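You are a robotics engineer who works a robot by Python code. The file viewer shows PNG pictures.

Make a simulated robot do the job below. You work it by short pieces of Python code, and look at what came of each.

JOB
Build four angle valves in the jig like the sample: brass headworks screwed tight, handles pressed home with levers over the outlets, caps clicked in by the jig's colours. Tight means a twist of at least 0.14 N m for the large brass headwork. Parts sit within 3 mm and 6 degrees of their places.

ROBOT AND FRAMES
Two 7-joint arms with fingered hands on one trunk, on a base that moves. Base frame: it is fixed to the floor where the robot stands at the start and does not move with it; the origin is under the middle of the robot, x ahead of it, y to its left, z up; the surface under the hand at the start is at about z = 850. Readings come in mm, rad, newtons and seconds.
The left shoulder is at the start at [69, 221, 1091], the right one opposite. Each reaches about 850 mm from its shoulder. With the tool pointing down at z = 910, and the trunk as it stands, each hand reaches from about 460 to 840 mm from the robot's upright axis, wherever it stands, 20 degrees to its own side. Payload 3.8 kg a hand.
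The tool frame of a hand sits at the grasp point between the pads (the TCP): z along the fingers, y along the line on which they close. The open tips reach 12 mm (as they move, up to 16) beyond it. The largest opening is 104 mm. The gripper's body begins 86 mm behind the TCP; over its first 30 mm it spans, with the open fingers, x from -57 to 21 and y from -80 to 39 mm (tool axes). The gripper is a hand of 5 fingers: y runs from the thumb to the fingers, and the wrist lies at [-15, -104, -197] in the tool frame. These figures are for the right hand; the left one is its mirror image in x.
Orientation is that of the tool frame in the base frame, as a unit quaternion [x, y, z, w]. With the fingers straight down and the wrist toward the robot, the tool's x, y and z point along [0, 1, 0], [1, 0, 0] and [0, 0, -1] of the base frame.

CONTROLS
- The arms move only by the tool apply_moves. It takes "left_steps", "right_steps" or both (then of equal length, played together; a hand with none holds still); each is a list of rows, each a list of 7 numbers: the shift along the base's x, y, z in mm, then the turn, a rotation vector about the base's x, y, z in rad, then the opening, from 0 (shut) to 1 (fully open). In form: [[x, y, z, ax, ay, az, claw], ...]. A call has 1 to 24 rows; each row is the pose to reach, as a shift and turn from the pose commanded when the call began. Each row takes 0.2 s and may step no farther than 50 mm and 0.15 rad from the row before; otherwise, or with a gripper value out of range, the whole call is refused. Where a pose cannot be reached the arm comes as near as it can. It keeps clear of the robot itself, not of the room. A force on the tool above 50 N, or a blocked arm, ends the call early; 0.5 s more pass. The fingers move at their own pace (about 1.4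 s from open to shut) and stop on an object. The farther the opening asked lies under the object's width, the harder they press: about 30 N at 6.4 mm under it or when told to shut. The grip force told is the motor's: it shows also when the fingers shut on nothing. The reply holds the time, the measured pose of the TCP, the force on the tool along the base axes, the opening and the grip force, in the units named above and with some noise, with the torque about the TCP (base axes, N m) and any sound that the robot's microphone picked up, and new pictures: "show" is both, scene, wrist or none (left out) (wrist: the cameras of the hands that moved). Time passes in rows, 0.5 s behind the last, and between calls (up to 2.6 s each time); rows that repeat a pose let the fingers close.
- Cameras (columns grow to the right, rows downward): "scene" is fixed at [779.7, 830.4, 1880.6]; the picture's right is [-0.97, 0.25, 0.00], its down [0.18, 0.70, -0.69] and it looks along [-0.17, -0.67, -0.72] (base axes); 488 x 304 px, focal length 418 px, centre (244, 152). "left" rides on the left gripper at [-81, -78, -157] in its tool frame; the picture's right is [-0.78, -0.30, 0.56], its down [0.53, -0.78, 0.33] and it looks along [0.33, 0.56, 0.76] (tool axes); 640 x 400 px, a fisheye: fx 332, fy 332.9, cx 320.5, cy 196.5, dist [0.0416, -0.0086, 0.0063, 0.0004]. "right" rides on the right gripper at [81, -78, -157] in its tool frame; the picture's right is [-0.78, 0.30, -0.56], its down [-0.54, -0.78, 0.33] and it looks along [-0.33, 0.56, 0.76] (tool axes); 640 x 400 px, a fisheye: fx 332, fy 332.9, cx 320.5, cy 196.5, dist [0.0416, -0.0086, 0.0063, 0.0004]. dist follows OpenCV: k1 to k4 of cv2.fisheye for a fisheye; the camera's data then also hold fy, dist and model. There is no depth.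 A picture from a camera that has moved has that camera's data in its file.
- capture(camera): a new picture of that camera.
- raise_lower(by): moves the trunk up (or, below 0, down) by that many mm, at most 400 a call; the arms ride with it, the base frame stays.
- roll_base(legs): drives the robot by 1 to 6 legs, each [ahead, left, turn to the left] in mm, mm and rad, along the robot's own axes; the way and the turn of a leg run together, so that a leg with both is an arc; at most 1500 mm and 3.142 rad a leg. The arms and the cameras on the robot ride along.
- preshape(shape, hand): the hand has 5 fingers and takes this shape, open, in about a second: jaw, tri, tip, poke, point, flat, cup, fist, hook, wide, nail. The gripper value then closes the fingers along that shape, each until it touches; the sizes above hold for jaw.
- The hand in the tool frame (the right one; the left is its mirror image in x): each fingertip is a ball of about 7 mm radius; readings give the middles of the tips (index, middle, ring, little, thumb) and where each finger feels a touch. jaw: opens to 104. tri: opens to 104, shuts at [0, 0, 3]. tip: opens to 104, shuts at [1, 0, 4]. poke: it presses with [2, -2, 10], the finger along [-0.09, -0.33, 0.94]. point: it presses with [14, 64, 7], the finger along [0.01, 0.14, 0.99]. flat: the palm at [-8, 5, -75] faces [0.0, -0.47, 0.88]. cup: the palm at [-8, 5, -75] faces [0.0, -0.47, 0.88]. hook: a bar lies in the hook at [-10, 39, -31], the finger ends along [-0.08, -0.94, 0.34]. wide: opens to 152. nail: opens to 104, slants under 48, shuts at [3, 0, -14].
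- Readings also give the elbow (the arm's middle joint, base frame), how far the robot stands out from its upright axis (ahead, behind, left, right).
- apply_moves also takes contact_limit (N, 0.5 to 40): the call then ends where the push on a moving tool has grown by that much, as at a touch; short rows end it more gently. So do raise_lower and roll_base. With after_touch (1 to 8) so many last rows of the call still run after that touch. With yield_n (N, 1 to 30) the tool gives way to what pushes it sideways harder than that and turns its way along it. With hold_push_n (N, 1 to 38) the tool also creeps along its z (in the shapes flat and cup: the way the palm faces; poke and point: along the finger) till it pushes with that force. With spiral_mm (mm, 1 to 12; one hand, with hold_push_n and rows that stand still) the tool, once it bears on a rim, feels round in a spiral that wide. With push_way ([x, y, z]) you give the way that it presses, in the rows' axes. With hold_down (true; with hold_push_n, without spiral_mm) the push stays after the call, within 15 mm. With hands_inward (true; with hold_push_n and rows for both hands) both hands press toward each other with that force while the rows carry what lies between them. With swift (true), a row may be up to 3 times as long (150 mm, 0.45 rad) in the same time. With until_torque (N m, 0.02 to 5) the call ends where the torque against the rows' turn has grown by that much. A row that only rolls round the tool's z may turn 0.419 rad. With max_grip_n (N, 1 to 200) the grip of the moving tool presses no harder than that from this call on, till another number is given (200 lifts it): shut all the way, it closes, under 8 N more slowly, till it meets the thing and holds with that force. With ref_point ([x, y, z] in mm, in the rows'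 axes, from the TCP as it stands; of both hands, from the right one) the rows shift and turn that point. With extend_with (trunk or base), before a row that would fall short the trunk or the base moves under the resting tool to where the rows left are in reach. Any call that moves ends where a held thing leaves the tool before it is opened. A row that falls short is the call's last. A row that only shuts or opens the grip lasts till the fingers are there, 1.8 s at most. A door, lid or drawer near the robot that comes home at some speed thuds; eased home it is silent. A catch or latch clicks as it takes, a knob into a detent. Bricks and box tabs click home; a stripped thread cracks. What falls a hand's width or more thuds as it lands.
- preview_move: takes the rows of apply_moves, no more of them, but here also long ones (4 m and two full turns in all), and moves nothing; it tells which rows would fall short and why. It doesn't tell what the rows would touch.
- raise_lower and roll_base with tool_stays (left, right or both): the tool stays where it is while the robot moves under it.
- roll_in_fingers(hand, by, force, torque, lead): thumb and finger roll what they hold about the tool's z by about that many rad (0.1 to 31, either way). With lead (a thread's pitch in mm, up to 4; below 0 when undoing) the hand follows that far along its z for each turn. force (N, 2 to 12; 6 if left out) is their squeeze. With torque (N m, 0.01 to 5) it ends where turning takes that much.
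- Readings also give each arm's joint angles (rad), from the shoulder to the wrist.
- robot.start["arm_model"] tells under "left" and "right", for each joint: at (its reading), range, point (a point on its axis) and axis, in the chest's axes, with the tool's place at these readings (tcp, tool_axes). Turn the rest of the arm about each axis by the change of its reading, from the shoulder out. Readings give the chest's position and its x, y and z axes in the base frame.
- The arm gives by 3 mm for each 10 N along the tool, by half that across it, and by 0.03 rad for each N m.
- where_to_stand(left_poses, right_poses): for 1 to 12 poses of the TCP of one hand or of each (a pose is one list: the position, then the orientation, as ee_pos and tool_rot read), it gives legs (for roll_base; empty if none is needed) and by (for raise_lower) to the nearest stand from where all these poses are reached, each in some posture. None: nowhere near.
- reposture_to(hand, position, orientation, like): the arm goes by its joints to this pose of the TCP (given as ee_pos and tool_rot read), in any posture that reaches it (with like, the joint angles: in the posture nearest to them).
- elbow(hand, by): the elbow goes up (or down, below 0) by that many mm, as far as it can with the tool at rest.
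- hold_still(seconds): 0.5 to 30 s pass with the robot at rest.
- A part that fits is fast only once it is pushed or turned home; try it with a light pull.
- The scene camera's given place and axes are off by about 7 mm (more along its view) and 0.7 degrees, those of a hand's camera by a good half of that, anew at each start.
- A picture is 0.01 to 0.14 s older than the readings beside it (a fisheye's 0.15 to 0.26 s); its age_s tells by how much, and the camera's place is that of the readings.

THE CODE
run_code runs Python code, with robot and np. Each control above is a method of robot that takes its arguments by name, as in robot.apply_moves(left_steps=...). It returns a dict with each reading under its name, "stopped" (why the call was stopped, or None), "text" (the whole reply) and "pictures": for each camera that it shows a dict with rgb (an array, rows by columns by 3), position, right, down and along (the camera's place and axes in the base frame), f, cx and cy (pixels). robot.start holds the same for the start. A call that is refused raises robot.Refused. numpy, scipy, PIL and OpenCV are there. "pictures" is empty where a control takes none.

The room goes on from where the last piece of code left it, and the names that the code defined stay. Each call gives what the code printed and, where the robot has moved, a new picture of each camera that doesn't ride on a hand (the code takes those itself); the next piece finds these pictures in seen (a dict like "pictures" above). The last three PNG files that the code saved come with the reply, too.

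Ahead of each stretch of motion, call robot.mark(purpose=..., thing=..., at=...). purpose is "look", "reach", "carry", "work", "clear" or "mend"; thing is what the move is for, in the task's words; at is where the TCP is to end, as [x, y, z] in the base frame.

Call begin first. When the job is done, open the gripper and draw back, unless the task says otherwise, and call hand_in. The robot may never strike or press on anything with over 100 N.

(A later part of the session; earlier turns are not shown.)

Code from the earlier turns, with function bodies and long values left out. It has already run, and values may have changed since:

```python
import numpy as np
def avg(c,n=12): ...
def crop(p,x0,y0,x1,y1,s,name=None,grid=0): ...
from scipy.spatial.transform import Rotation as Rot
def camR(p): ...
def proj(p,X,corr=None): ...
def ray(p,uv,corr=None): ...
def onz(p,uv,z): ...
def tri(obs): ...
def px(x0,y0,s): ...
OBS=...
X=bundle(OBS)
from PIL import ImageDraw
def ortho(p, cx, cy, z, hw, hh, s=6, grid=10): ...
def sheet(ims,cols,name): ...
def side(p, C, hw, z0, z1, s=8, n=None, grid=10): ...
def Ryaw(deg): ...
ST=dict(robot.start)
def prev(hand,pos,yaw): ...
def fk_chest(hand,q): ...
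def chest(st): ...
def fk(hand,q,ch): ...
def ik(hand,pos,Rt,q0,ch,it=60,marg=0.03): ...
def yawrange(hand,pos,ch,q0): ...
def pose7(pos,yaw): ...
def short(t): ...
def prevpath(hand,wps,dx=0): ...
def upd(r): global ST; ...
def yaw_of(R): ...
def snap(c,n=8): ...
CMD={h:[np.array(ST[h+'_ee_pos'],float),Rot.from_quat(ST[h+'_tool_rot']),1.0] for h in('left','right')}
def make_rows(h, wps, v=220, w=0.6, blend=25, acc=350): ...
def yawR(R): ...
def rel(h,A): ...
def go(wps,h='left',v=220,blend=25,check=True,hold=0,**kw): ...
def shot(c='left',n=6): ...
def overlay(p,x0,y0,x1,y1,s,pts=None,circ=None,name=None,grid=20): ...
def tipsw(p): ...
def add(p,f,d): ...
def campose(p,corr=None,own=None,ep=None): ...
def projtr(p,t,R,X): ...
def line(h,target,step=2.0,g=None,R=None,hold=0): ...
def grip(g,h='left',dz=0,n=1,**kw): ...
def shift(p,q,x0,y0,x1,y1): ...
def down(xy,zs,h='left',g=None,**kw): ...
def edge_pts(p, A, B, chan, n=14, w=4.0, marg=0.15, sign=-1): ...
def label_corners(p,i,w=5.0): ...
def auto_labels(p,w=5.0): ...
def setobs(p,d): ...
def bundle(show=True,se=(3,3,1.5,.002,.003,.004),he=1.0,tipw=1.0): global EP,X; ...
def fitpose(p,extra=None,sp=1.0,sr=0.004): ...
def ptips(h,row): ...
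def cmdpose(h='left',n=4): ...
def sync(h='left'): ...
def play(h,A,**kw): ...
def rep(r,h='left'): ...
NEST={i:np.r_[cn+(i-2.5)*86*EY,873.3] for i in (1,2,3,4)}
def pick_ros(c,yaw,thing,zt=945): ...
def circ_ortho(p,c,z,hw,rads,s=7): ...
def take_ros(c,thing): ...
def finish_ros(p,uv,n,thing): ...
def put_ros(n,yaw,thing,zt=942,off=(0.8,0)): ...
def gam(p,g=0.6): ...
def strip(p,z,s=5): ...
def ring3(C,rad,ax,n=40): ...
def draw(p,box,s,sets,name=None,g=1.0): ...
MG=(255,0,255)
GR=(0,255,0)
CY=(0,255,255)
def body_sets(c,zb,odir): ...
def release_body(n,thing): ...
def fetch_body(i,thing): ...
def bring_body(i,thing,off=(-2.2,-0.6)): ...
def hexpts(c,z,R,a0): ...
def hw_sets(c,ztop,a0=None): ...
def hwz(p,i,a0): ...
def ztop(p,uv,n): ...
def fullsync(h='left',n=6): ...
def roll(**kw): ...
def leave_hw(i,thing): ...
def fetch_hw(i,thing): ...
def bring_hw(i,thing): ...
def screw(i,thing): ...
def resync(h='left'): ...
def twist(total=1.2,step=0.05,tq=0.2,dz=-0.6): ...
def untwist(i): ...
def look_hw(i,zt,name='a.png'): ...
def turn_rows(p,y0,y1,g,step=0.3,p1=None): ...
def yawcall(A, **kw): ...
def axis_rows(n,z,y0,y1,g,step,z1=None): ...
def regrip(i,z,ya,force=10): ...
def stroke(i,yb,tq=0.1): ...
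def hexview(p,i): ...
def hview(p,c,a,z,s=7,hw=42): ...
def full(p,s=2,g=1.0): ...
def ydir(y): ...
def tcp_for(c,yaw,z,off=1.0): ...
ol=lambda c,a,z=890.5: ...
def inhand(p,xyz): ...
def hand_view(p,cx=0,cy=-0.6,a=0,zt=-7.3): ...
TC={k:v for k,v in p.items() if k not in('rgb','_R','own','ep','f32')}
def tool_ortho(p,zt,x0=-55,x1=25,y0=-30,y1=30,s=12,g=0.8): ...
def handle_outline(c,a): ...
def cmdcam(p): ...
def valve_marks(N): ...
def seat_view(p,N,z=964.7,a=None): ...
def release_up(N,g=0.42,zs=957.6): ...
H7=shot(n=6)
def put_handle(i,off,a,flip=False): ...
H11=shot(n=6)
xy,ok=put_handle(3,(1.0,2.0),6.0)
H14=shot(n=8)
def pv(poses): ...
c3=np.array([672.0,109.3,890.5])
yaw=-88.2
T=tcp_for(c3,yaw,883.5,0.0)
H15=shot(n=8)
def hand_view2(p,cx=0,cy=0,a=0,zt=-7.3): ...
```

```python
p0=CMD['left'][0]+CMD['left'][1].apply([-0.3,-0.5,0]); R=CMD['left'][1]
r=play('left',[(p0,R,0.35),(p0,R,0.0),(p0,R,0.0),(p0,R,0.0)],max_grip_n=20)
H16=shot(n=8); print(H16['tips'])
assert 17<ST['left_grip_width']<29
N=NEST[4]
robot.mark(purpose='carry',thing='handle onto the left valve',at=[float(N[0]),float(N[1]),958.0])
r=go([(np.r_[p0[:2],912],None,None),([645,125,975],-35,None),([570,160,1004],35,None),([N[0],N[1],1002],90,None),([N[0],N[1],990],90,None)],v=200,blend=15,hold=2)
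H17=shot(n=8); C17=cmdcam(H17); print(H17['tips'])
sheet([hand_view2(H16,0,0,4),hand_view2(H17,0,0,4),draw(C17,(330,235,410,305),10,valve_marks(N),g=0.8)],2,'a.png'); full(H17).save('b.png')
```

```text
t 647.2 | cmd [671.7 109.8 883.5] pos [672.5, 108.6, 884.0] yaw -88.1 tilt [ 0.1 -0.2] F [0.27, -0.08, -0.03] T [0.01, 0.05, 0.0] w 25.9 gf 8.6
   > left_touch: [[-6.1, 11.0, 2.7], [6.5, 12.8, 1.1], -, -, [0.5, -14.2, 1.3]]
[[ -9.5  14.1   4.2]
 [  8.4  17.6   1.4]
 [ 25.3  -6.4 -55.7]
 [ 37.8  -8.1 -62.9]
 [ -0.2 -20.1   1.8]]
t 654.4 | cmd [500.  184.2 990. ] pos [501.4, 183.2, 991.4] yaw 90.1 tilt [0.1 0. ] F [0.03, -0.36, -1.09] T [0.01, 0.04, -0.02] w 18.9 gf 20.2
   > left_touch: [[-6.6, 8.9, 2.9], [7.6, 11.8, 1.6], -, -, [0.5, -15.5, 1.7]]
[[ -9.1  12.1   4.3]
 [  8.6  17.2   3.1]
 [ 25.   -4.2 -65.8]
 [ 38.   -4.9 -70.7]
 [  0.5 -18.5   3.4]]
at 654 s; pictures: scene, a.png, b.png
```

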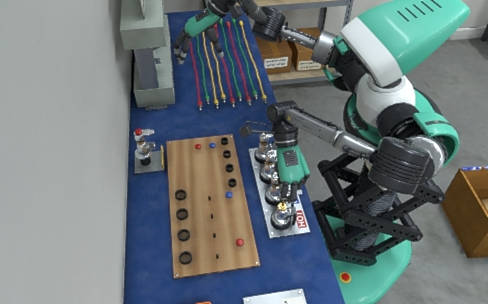

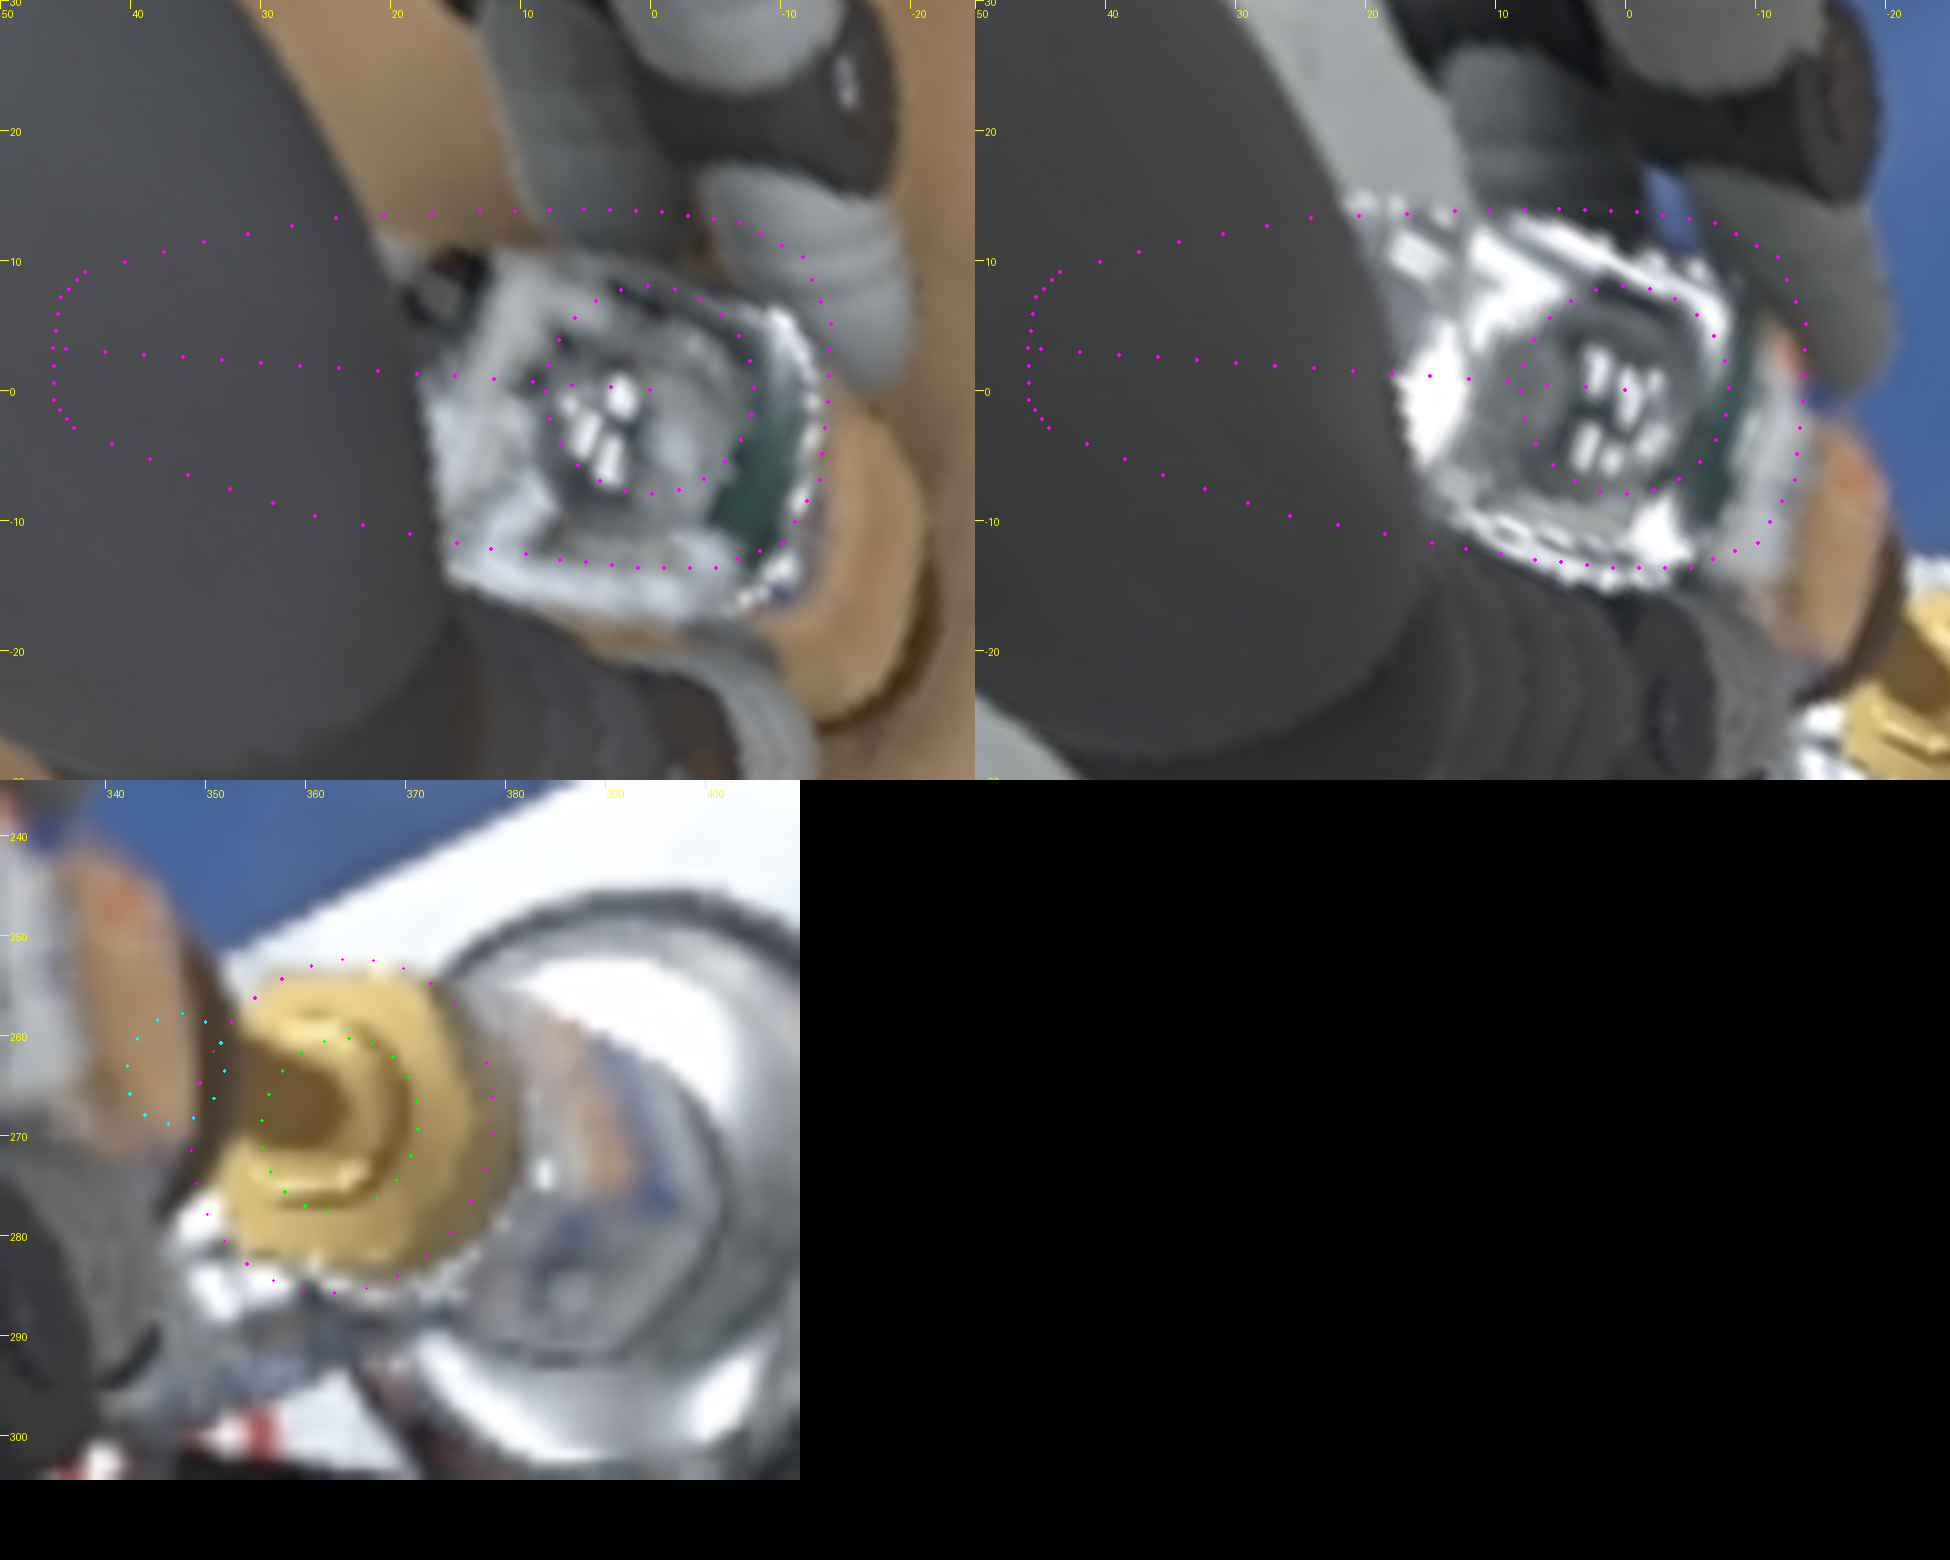

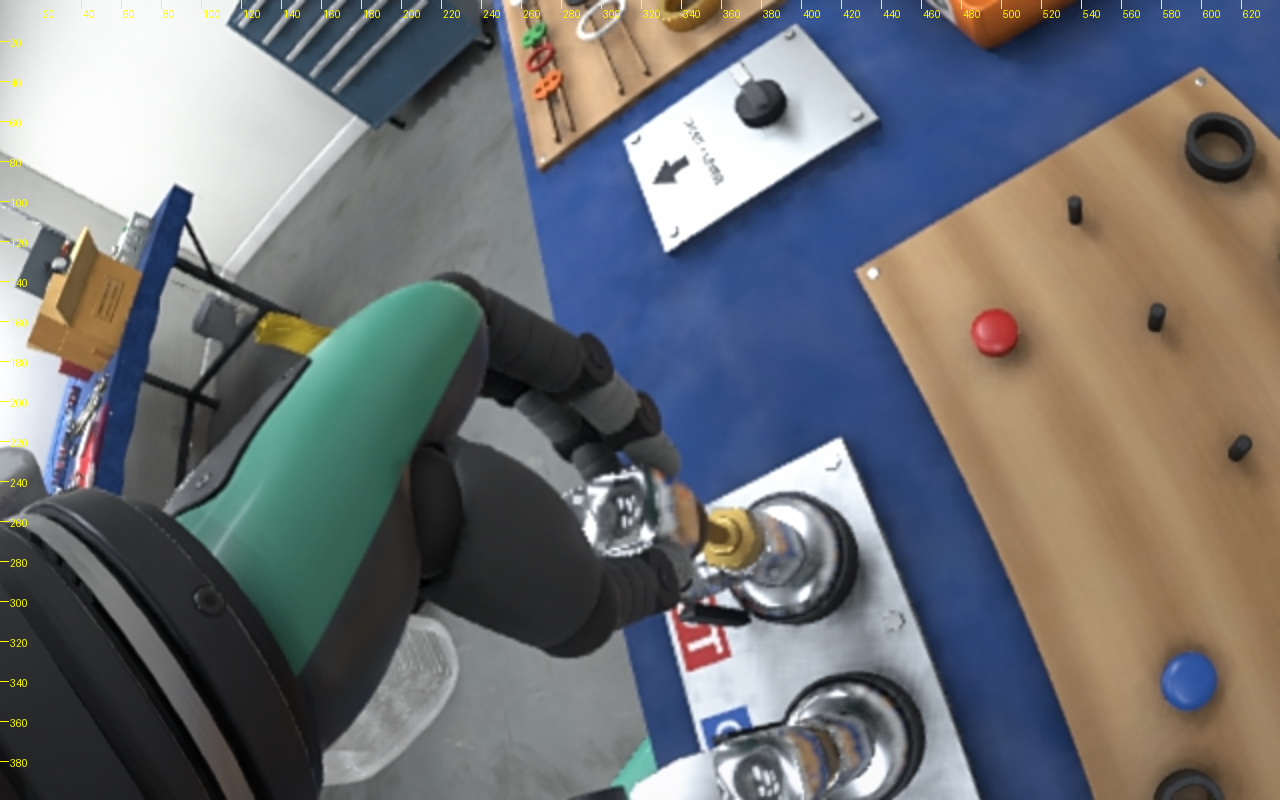

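```python
box=(275,215,370,300)
sheet([crop(gam(H15,0.9),*box,10,None,10),crop(gam(H17,0.9),*box,10,None,10)],2,'a.png')
S17=snap('scene',16)
uv=proj(S17,np.array([[500,184,990.]]))[0]; print(uv); u,v=uv.round().astype(int)
crop(gam(S17,0.8),u-35,v-30,u+45,v+40,12,'b.png',10)
```

```text
[284.06 193.34]
at 654 s; pictures: a.png, b.png
```

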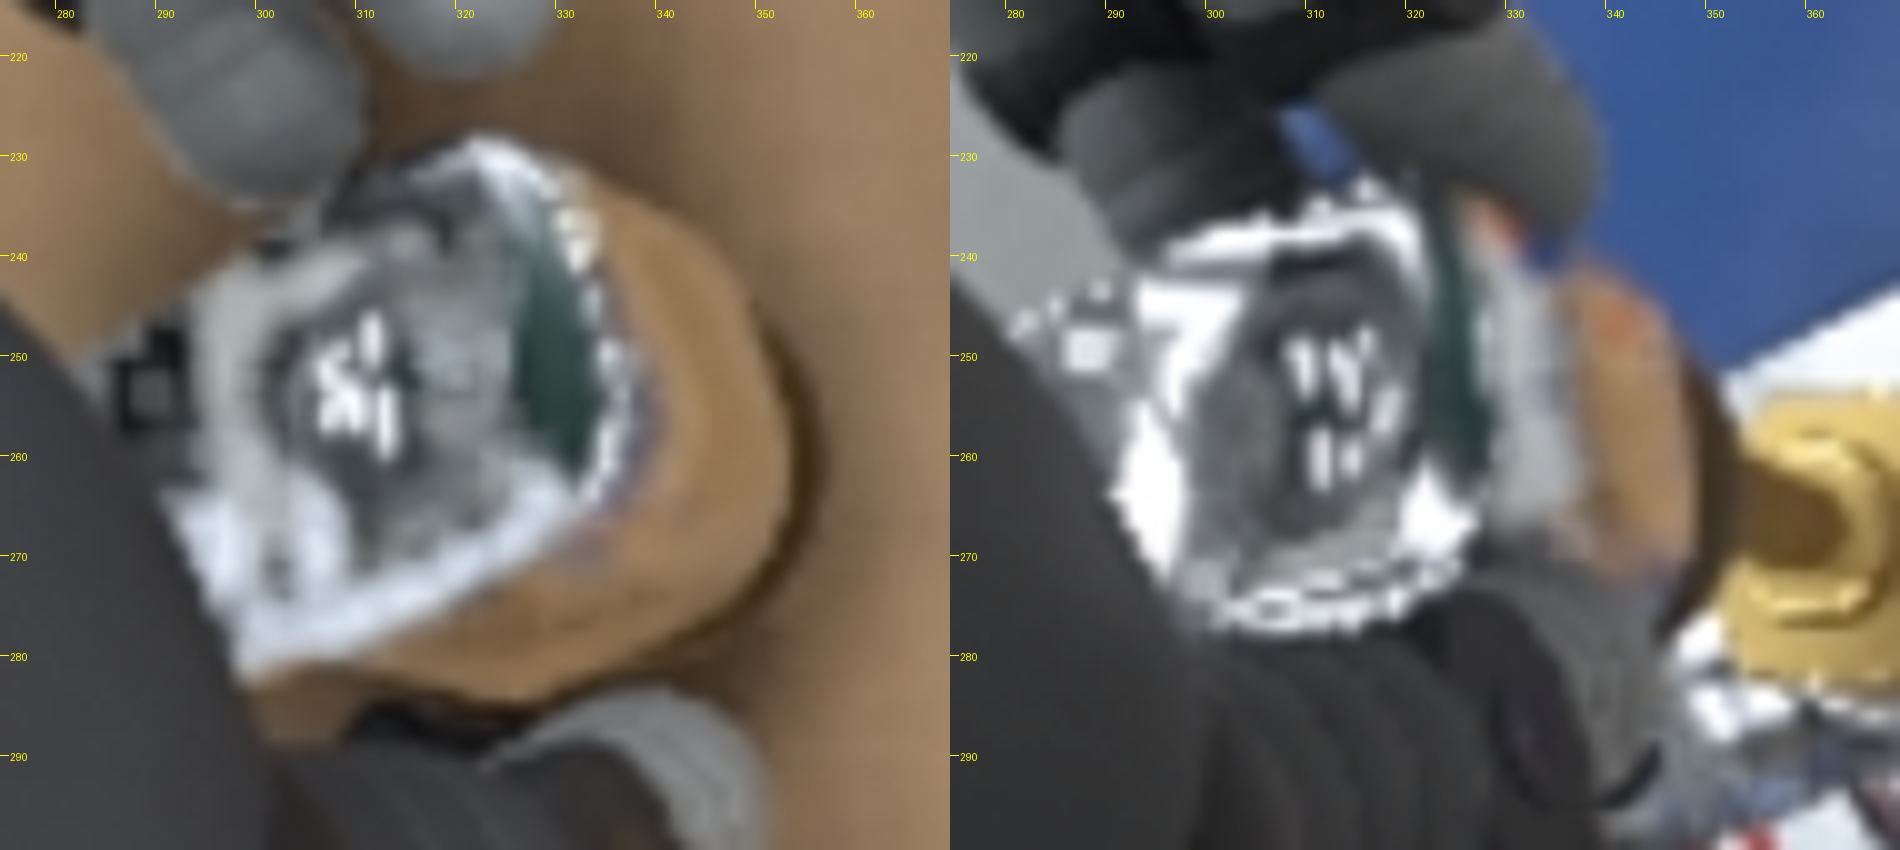

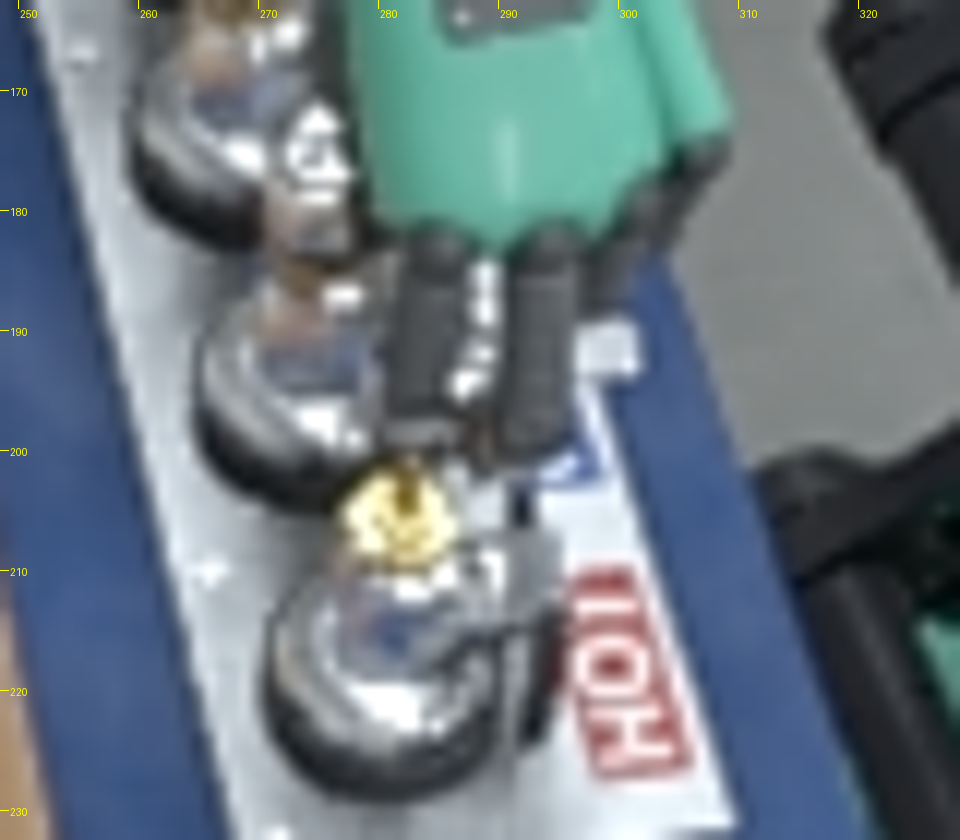

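```python
def rsq(hw,rc,n=12):
    P=[]
    for k in range(4):
        c=np.array([np.cos(np.pi/4+k*np.pi/2),np.sin(np.pi/4+k*np.pi/2)])*np.sqrt(2)*(hw-rc)
        for t in np.linspace(k*np.pi/2,(k+1)*np.pi/2,6): P.append(c+rc*np.array([np.cos(t),np.sin(t)]))
    P=np.array(P+[P[0]]); L=np.r_[0,np.cumsum(np.linalg.norm(np.diff(P,axis=0),axis=1))]; s=np.linspace(0,L[-1],4*n,endpoint=False)
    return np.c_[np.interp(s,L,P[:,0]),np.interp(s,L,P[:,1])]
def hmodel(hwb=13.3,rcb=8,zb=22,r2=11):
    top=handle_outline([0,0],0); top=np.c_[top,np.zeros(len(top))]
    dish=ring3([0,0,0],8,[0,0,1],24)
    b=rsq(hwb,rcb); b=np.c_[b,np.full(len(b),zb)]
    return top,dish,b,ring3([0,0,32.3],r2,[0,0,1],36)
def hpose(x,P):
    # x: centre of top (tool frame), yaw, tilt about tool x, about tool y (deg)
    R=Rot.from_rotvec(np.radians([x[4],x[5],0]))*Rot.from_euler('z',x[3],degrees=True)
    return R.apply(P)+x[:3]
def tooldraw(p,x,box=(275,215,370,300),s=10,**kw):
    q=dict(TC); q['rgb']=p['rgb']; q['f32']=p['f32']
    return draw(q,box,s,[(hpose(x,P),c) for P,c in zip(hmodel(**kw),(MG,MG,GR,CY))],g=0.9)
x15=np.array([-0.3,-1.3,-6.8,4,0,0.]); x17=np.array([2.5,-0.5,-7,18,0,0.])
sheet([tooldraw(H15,x15),tooldraw(H17,x17)],2,'a.png')
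```

```text
at 654 s; pictures: a.png
```

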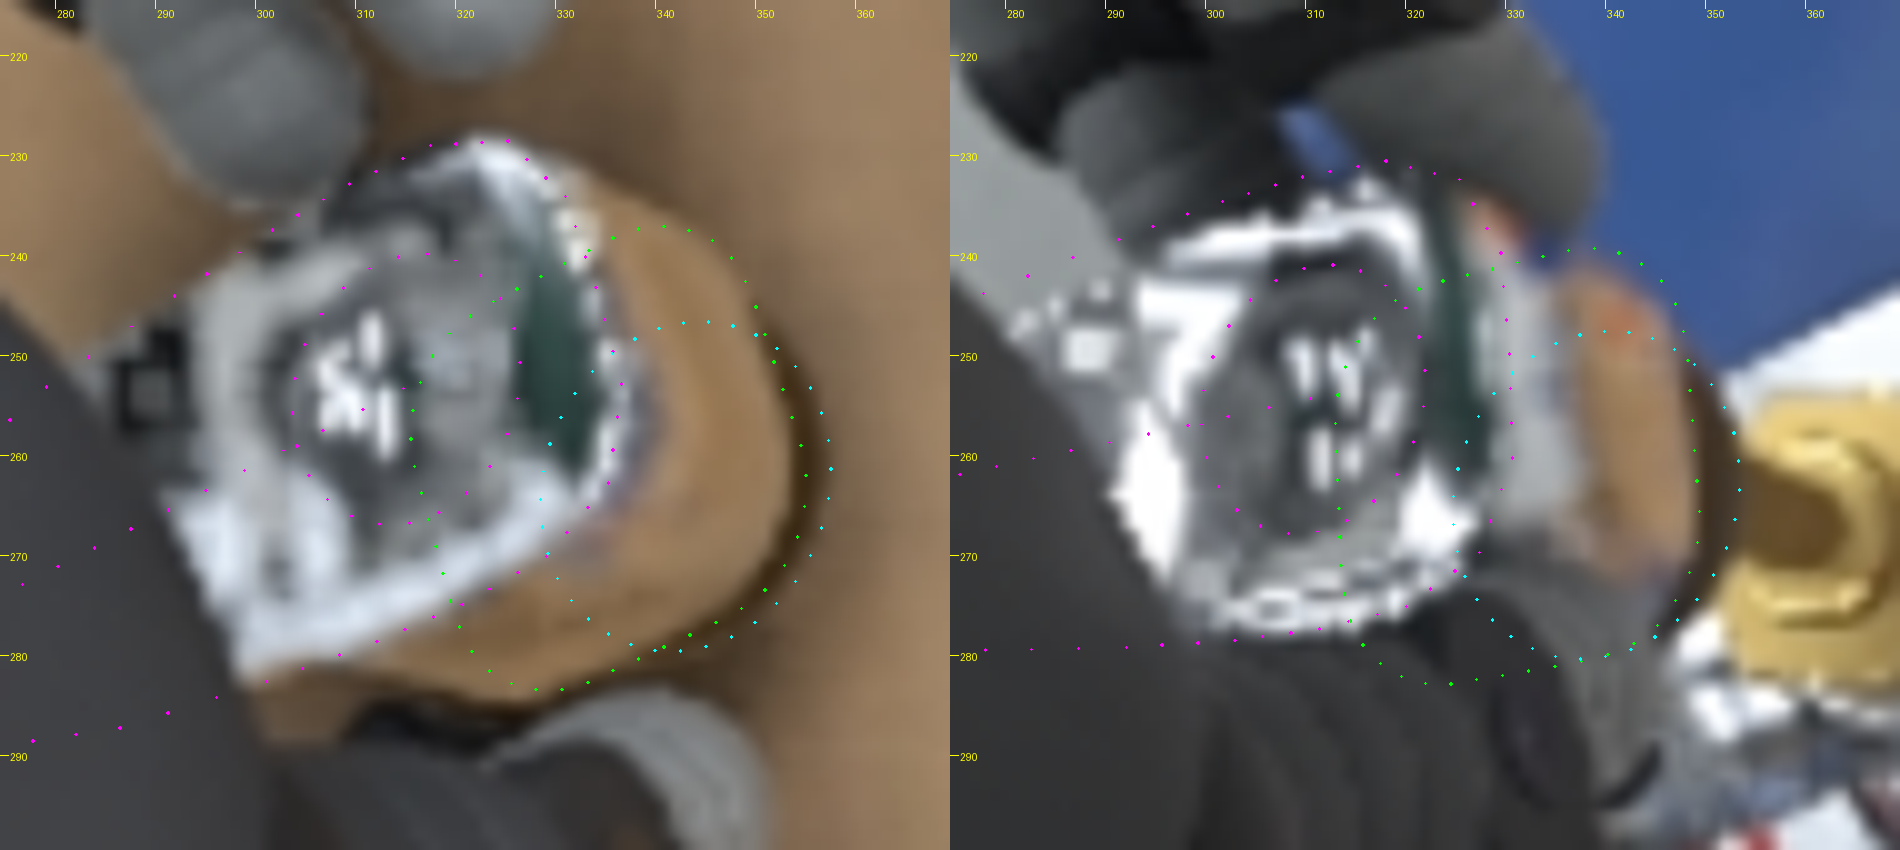

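```python
def hworld(x,P):
    Pc,R,_=CMD['left']; return Pc+R.apply(hpose(x,P))
ims=[]
for a in (12,16,20):
    x=x17.copy(); x[3]=a
    ims.append(draw(S17,(270,180,310,232),16,[(hworld(x,hmodel()[0]),MG)]+valve_marks(NEST[4])+[(np.array([X['l4'+k] for k in 'abcd']),CY)],g=0.8))
sheet(ims,3,'a.png')
# edge points of the hub in the hand camera
def dist_to(P,uv):
    U=proj(TC,P); A=U; B=np.roll(U,-1,0); d=B-A; ok=np.linalg.norm(d,axis=1)<9; A,d=A[ok],d[ok]
    t=(((uv-A)*d).sum(1)/(d*d).sum(1)).clip(0,1); return np.linalg.norm(A+t[:,None]*d-uv,axis=1).min()
sheet([tooldraw(H17,np.array([2.5,-1.0,-7,a,0,0.]),zb=21.5) for a in (14,18)],2,'b.png')
```

```text
at 654 s; pictures: a.png, b.png
```

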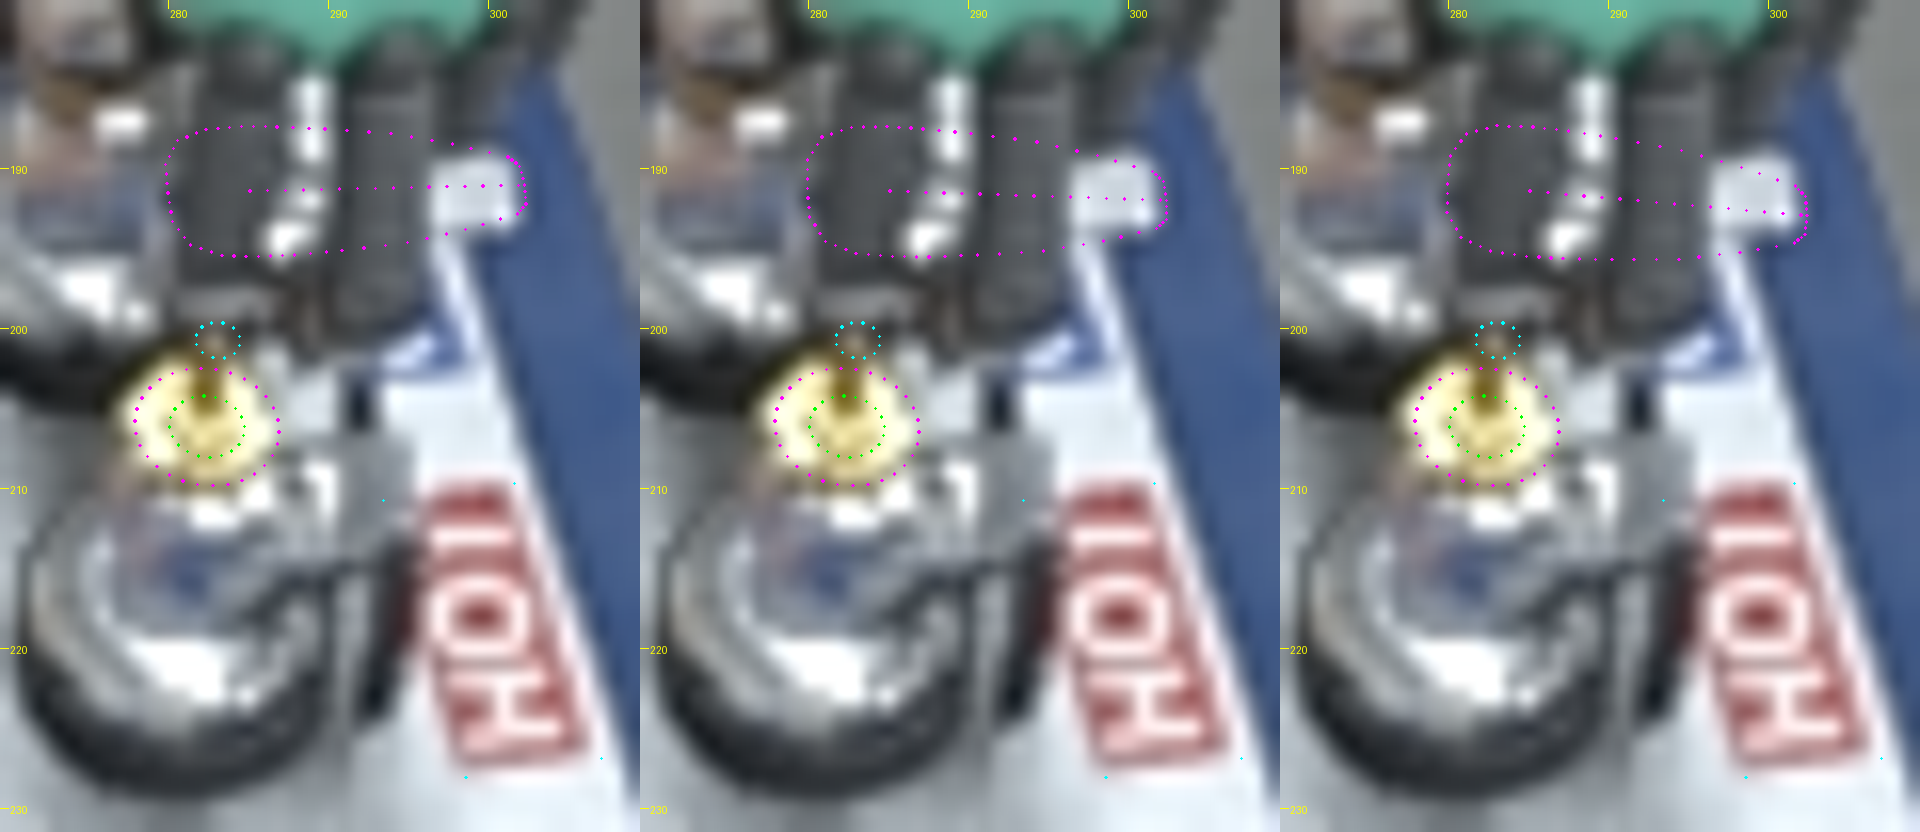

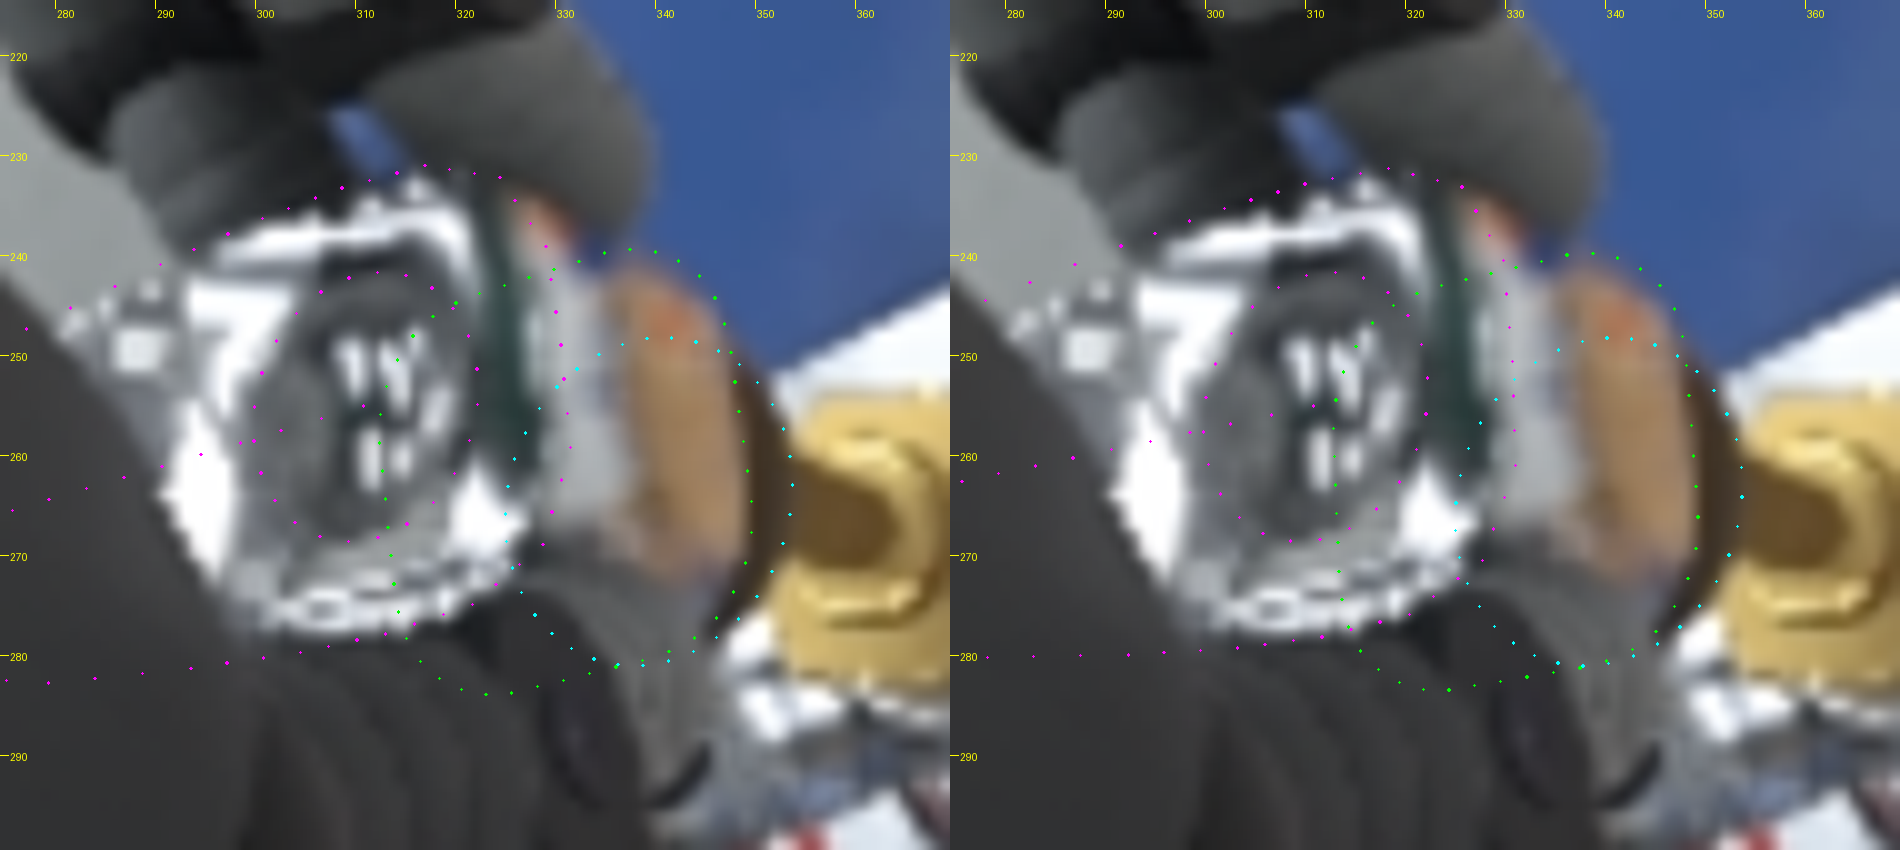

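```python
print(ST["left joints allow a turn about the tool's z of"], ST['left_joint angles'])
# where the hex is in the tool frame now
def hex_tool(p,uv,zt):
    return onz(TC,uv,zt)
print('hex in tool',hex_tool(H17,(362.3,267.6),990-932.5), 'predicted px',proj(C17,np.array([[N[0],N[1],932.5]])))
yaw=101; R=Ryaw(yaw); xy=(np.array([N[0],N[1],0])-R.apply([2.5,-1.0,0]))[:2]
r=go([(np.r_[xy,987],yaw,None)],hold=2)
H18=shot(n=8); C18=cmdcam(H18)
sheet([tooldraw(H18,np.array([2.5,-1.0,-7,15.5,0,0.]),zb=21.5),draw(C18,(330,230,410,305),11,valve_marks(N),g=0.9)],2,'a.png')
```

```text
[5.585, -0.698] [2.532, 0.604, -2.089, 2.033, 1.876, -1.902, 2.754]
hex in tool [ 0.38  1.39 57.5 ] predicted px [[363.39 268.99]]
t 655.9 | cmd [502.3 185.6 987. ] pos [502.7, 185.1, 987.0] yaw 101.0 tilt [0.1 0.2] F [-0.27, -0.79, -0.63] T [-0.01, 0.01, -0.02] w 19.0 gf 20.0
   > left_touch: [[-7.3, 8.7, 3.1], [7.8, 11.8, 1.8], -, -, [1.4, -14.6, 2.3]]
at 656 s; pictures: scene, a.png
```

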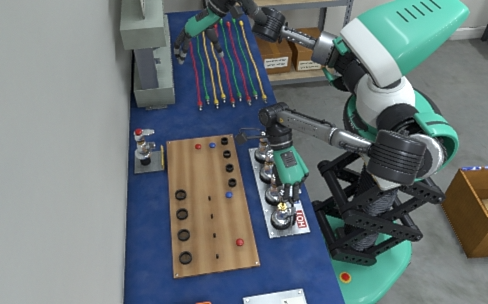

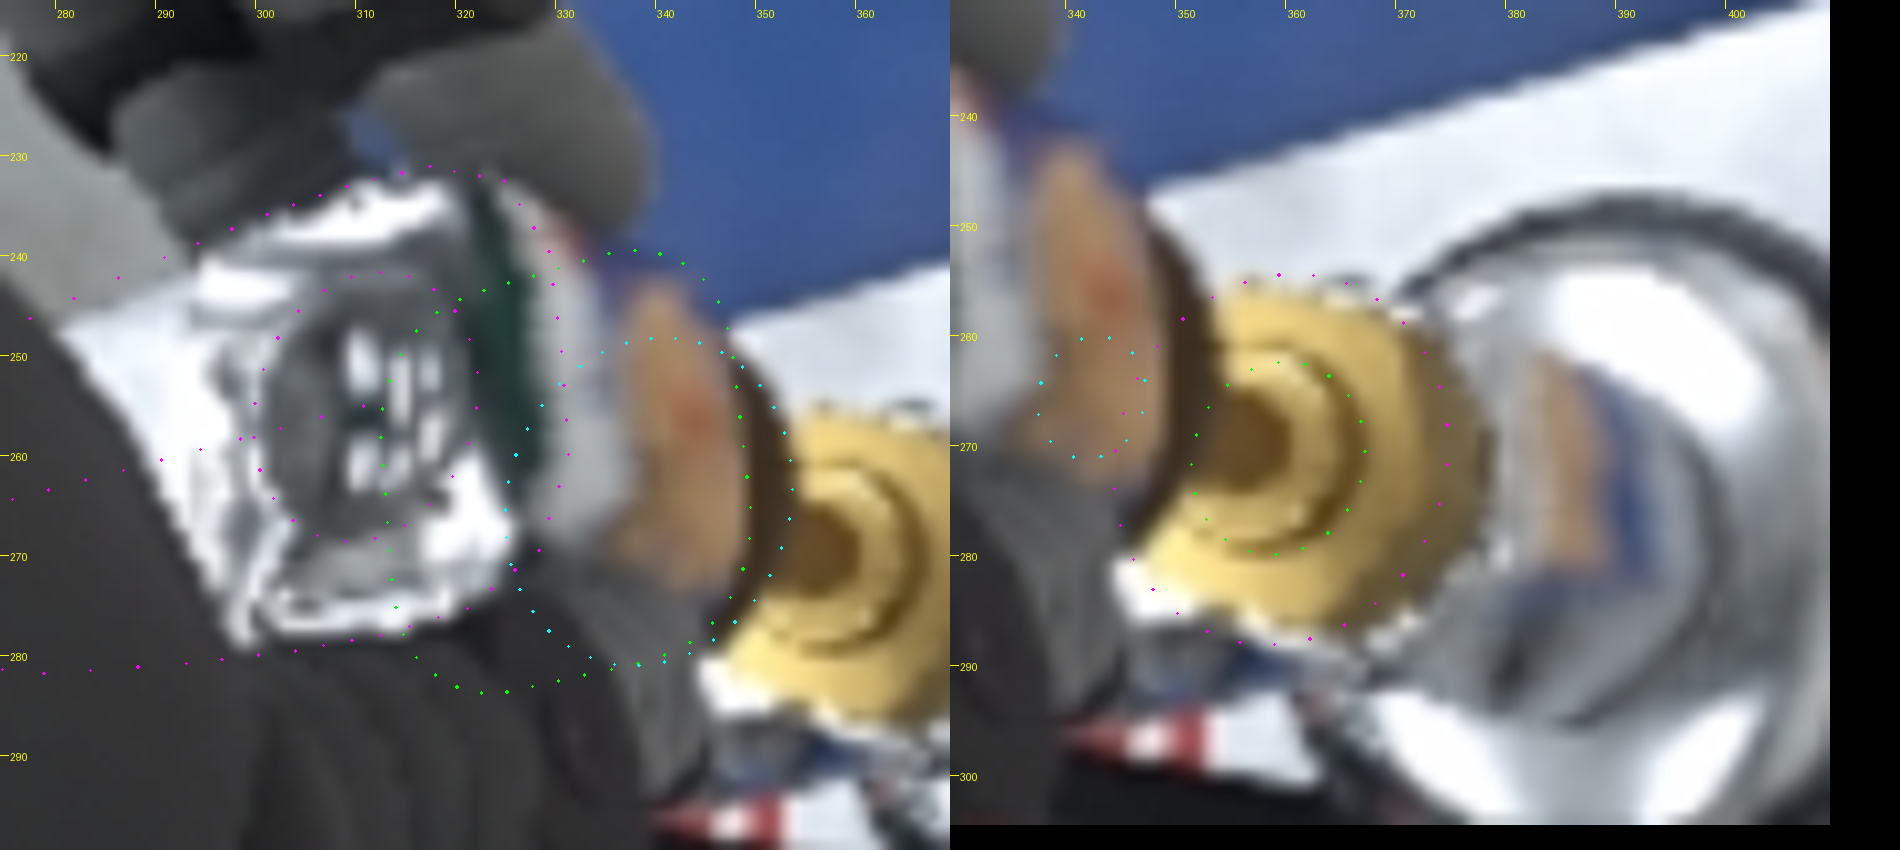

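```python
S18=snap('scene',16)
ims=[]
for a in (12,15.5,19):
    x=np.array([2.5,-1.0,-7,a,0,0.])
    q=dict(S18); q.pop('_R',None); q['cx']=S18['cx']-0.4; q['cy']=S18['cy']-0.3
    ims.append(draw(q,(270,180,310,232),16,[(hworld(x,hmodel()[0]),MG)]+valve_marks(NEST[4])+[(np.array([X['l4'+k] for k in 'abcd']),CY)],g=0.8))
sheet(ims,3,'a.png')
```

```text
at 656 s; pictures: a.png
```

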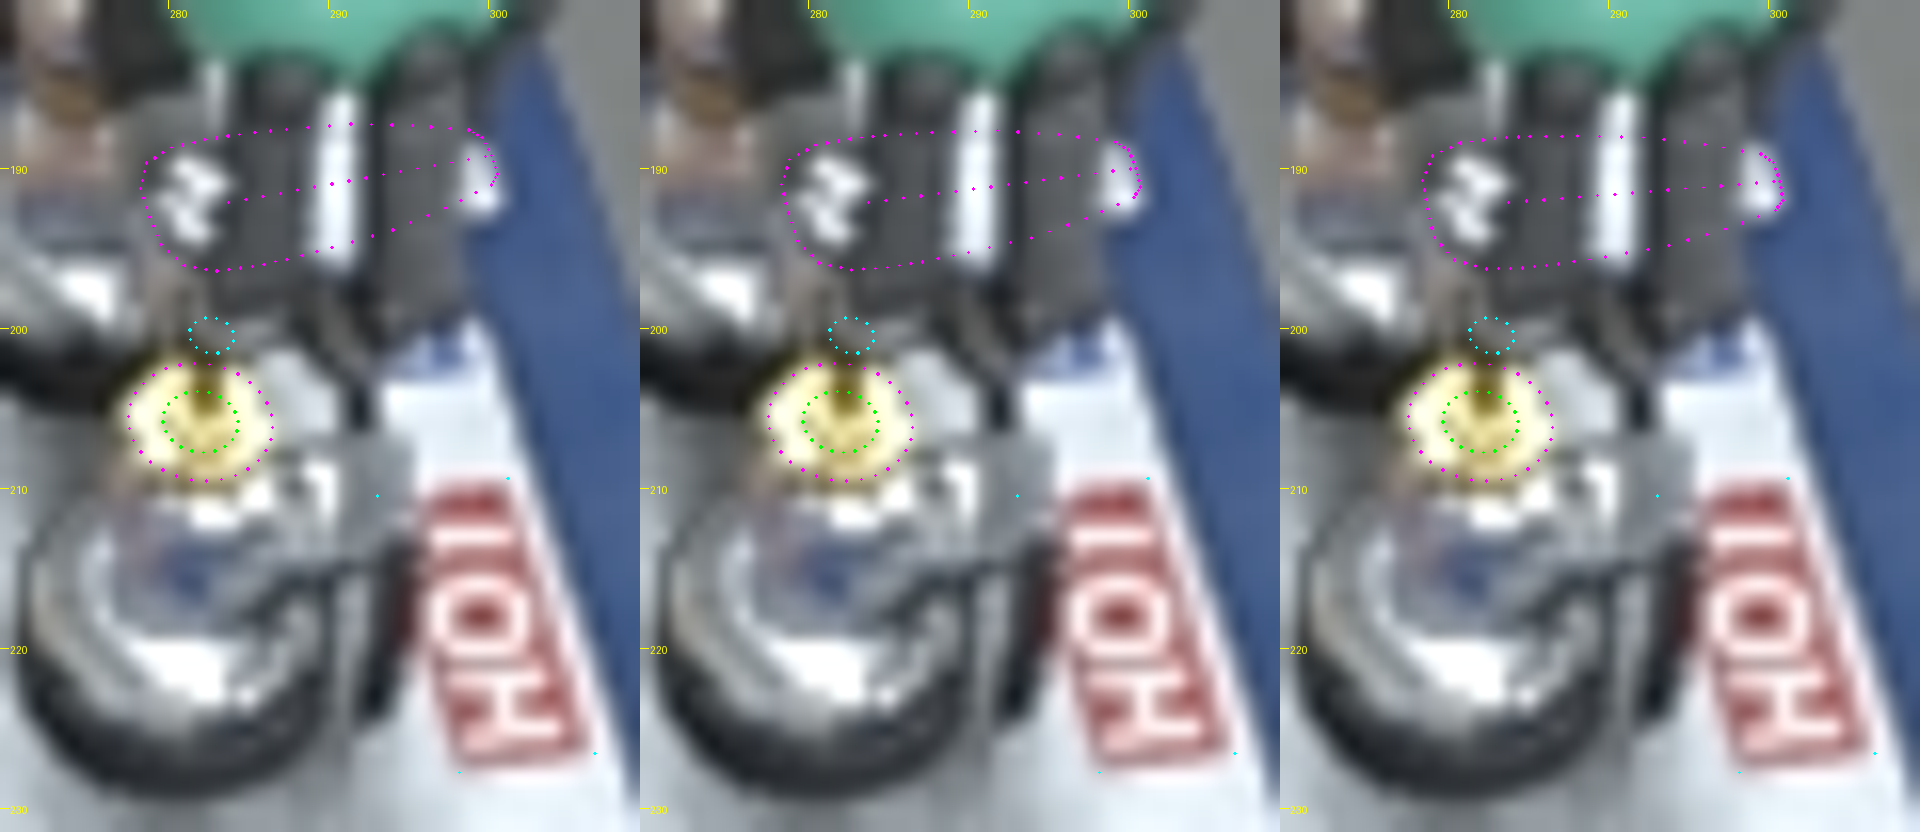

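View /workdir/runs/start0/a.png

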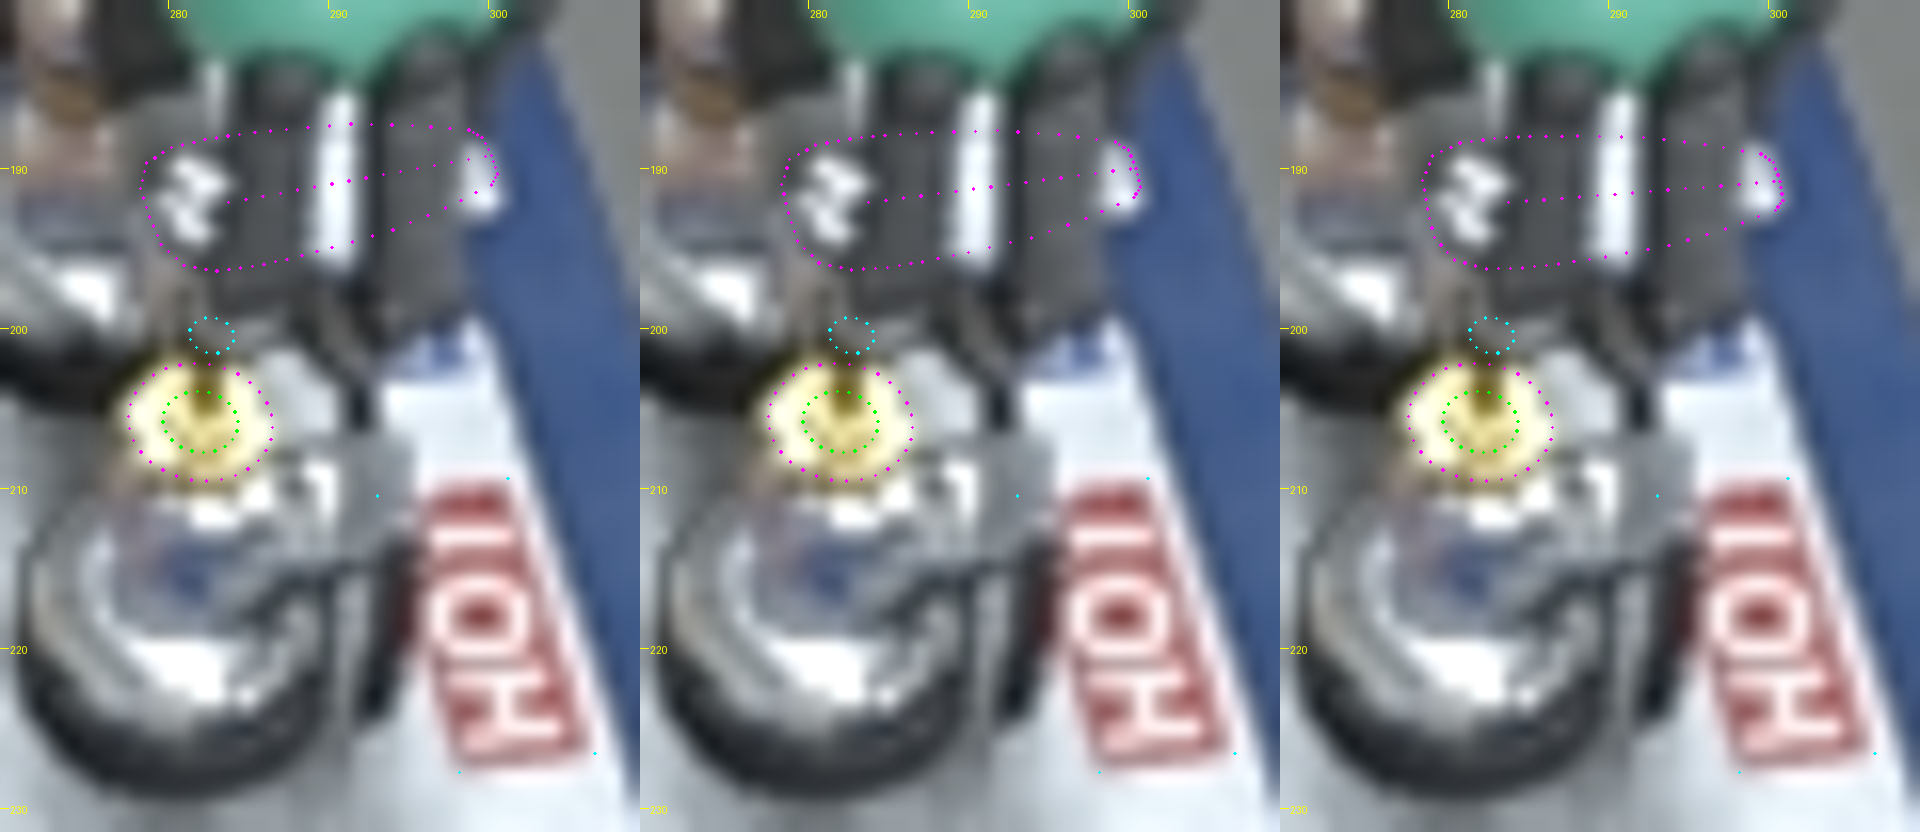

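```python
xy,ok=put_handle(4,(2.2,-1.4),15.5,flip=True); print(xy,ok)
if ok: r=down(xy,[956,960,960,960])
H19=shot(n=8); C19=cmdcam(H19)
sheet([tooldraw(H19,np.array([2.5,-1.0,-7,15.5,0,0.]),zb=21.5)],1,'a.png')
```

```text
t 657.1 | cmd [501.9 186.  978.5] pos [501.1, 185.6, 978.2] yaw 101.4 tilt [-0.   0.1] F [0.7, -0.6, -0.6] T [0.06, -0.01, -0.02] w 19.2 gf 19.7
   > left_touch: [[-7.0, 10.4, 3.1], [7.7, 12.4, 0.6], -, -, [-1.1, -15.8, 1.5]]
t 659.3 | cmd [501.9 186.  951.5] pos [501.1, 186.4, 956.9] yaw 101.5 tilt [0.3 0.5] F [1.0, 1.0, 12.8] T [0.05, -0.04, 0.0] w 19.7 gf 20.3
   > left_touch: [[-7.1, 9.1, 2.9], [8.5, 12.0, 2.1], -, -, [0.5, -15.2, 2.2]]
   > heard: snap
[501.91 185.95] True
t 660.2 | cmd [501.9 186.  960. ] pos [502.6, 185.6, 958.4] yaw 101.4 tilt [-0.   0.2] F [-0.36, -0.37, -3.48] T [0.04, -0.01, 0.05] w 19.0 gf 19.8
   > left_touch: [[-7.0, 8.0, 3.5], [7.4, 12.6, 1.6], -, -, [0.8, -14.4, 0.8]]
at 660 s; pictures: scene, a.png
```

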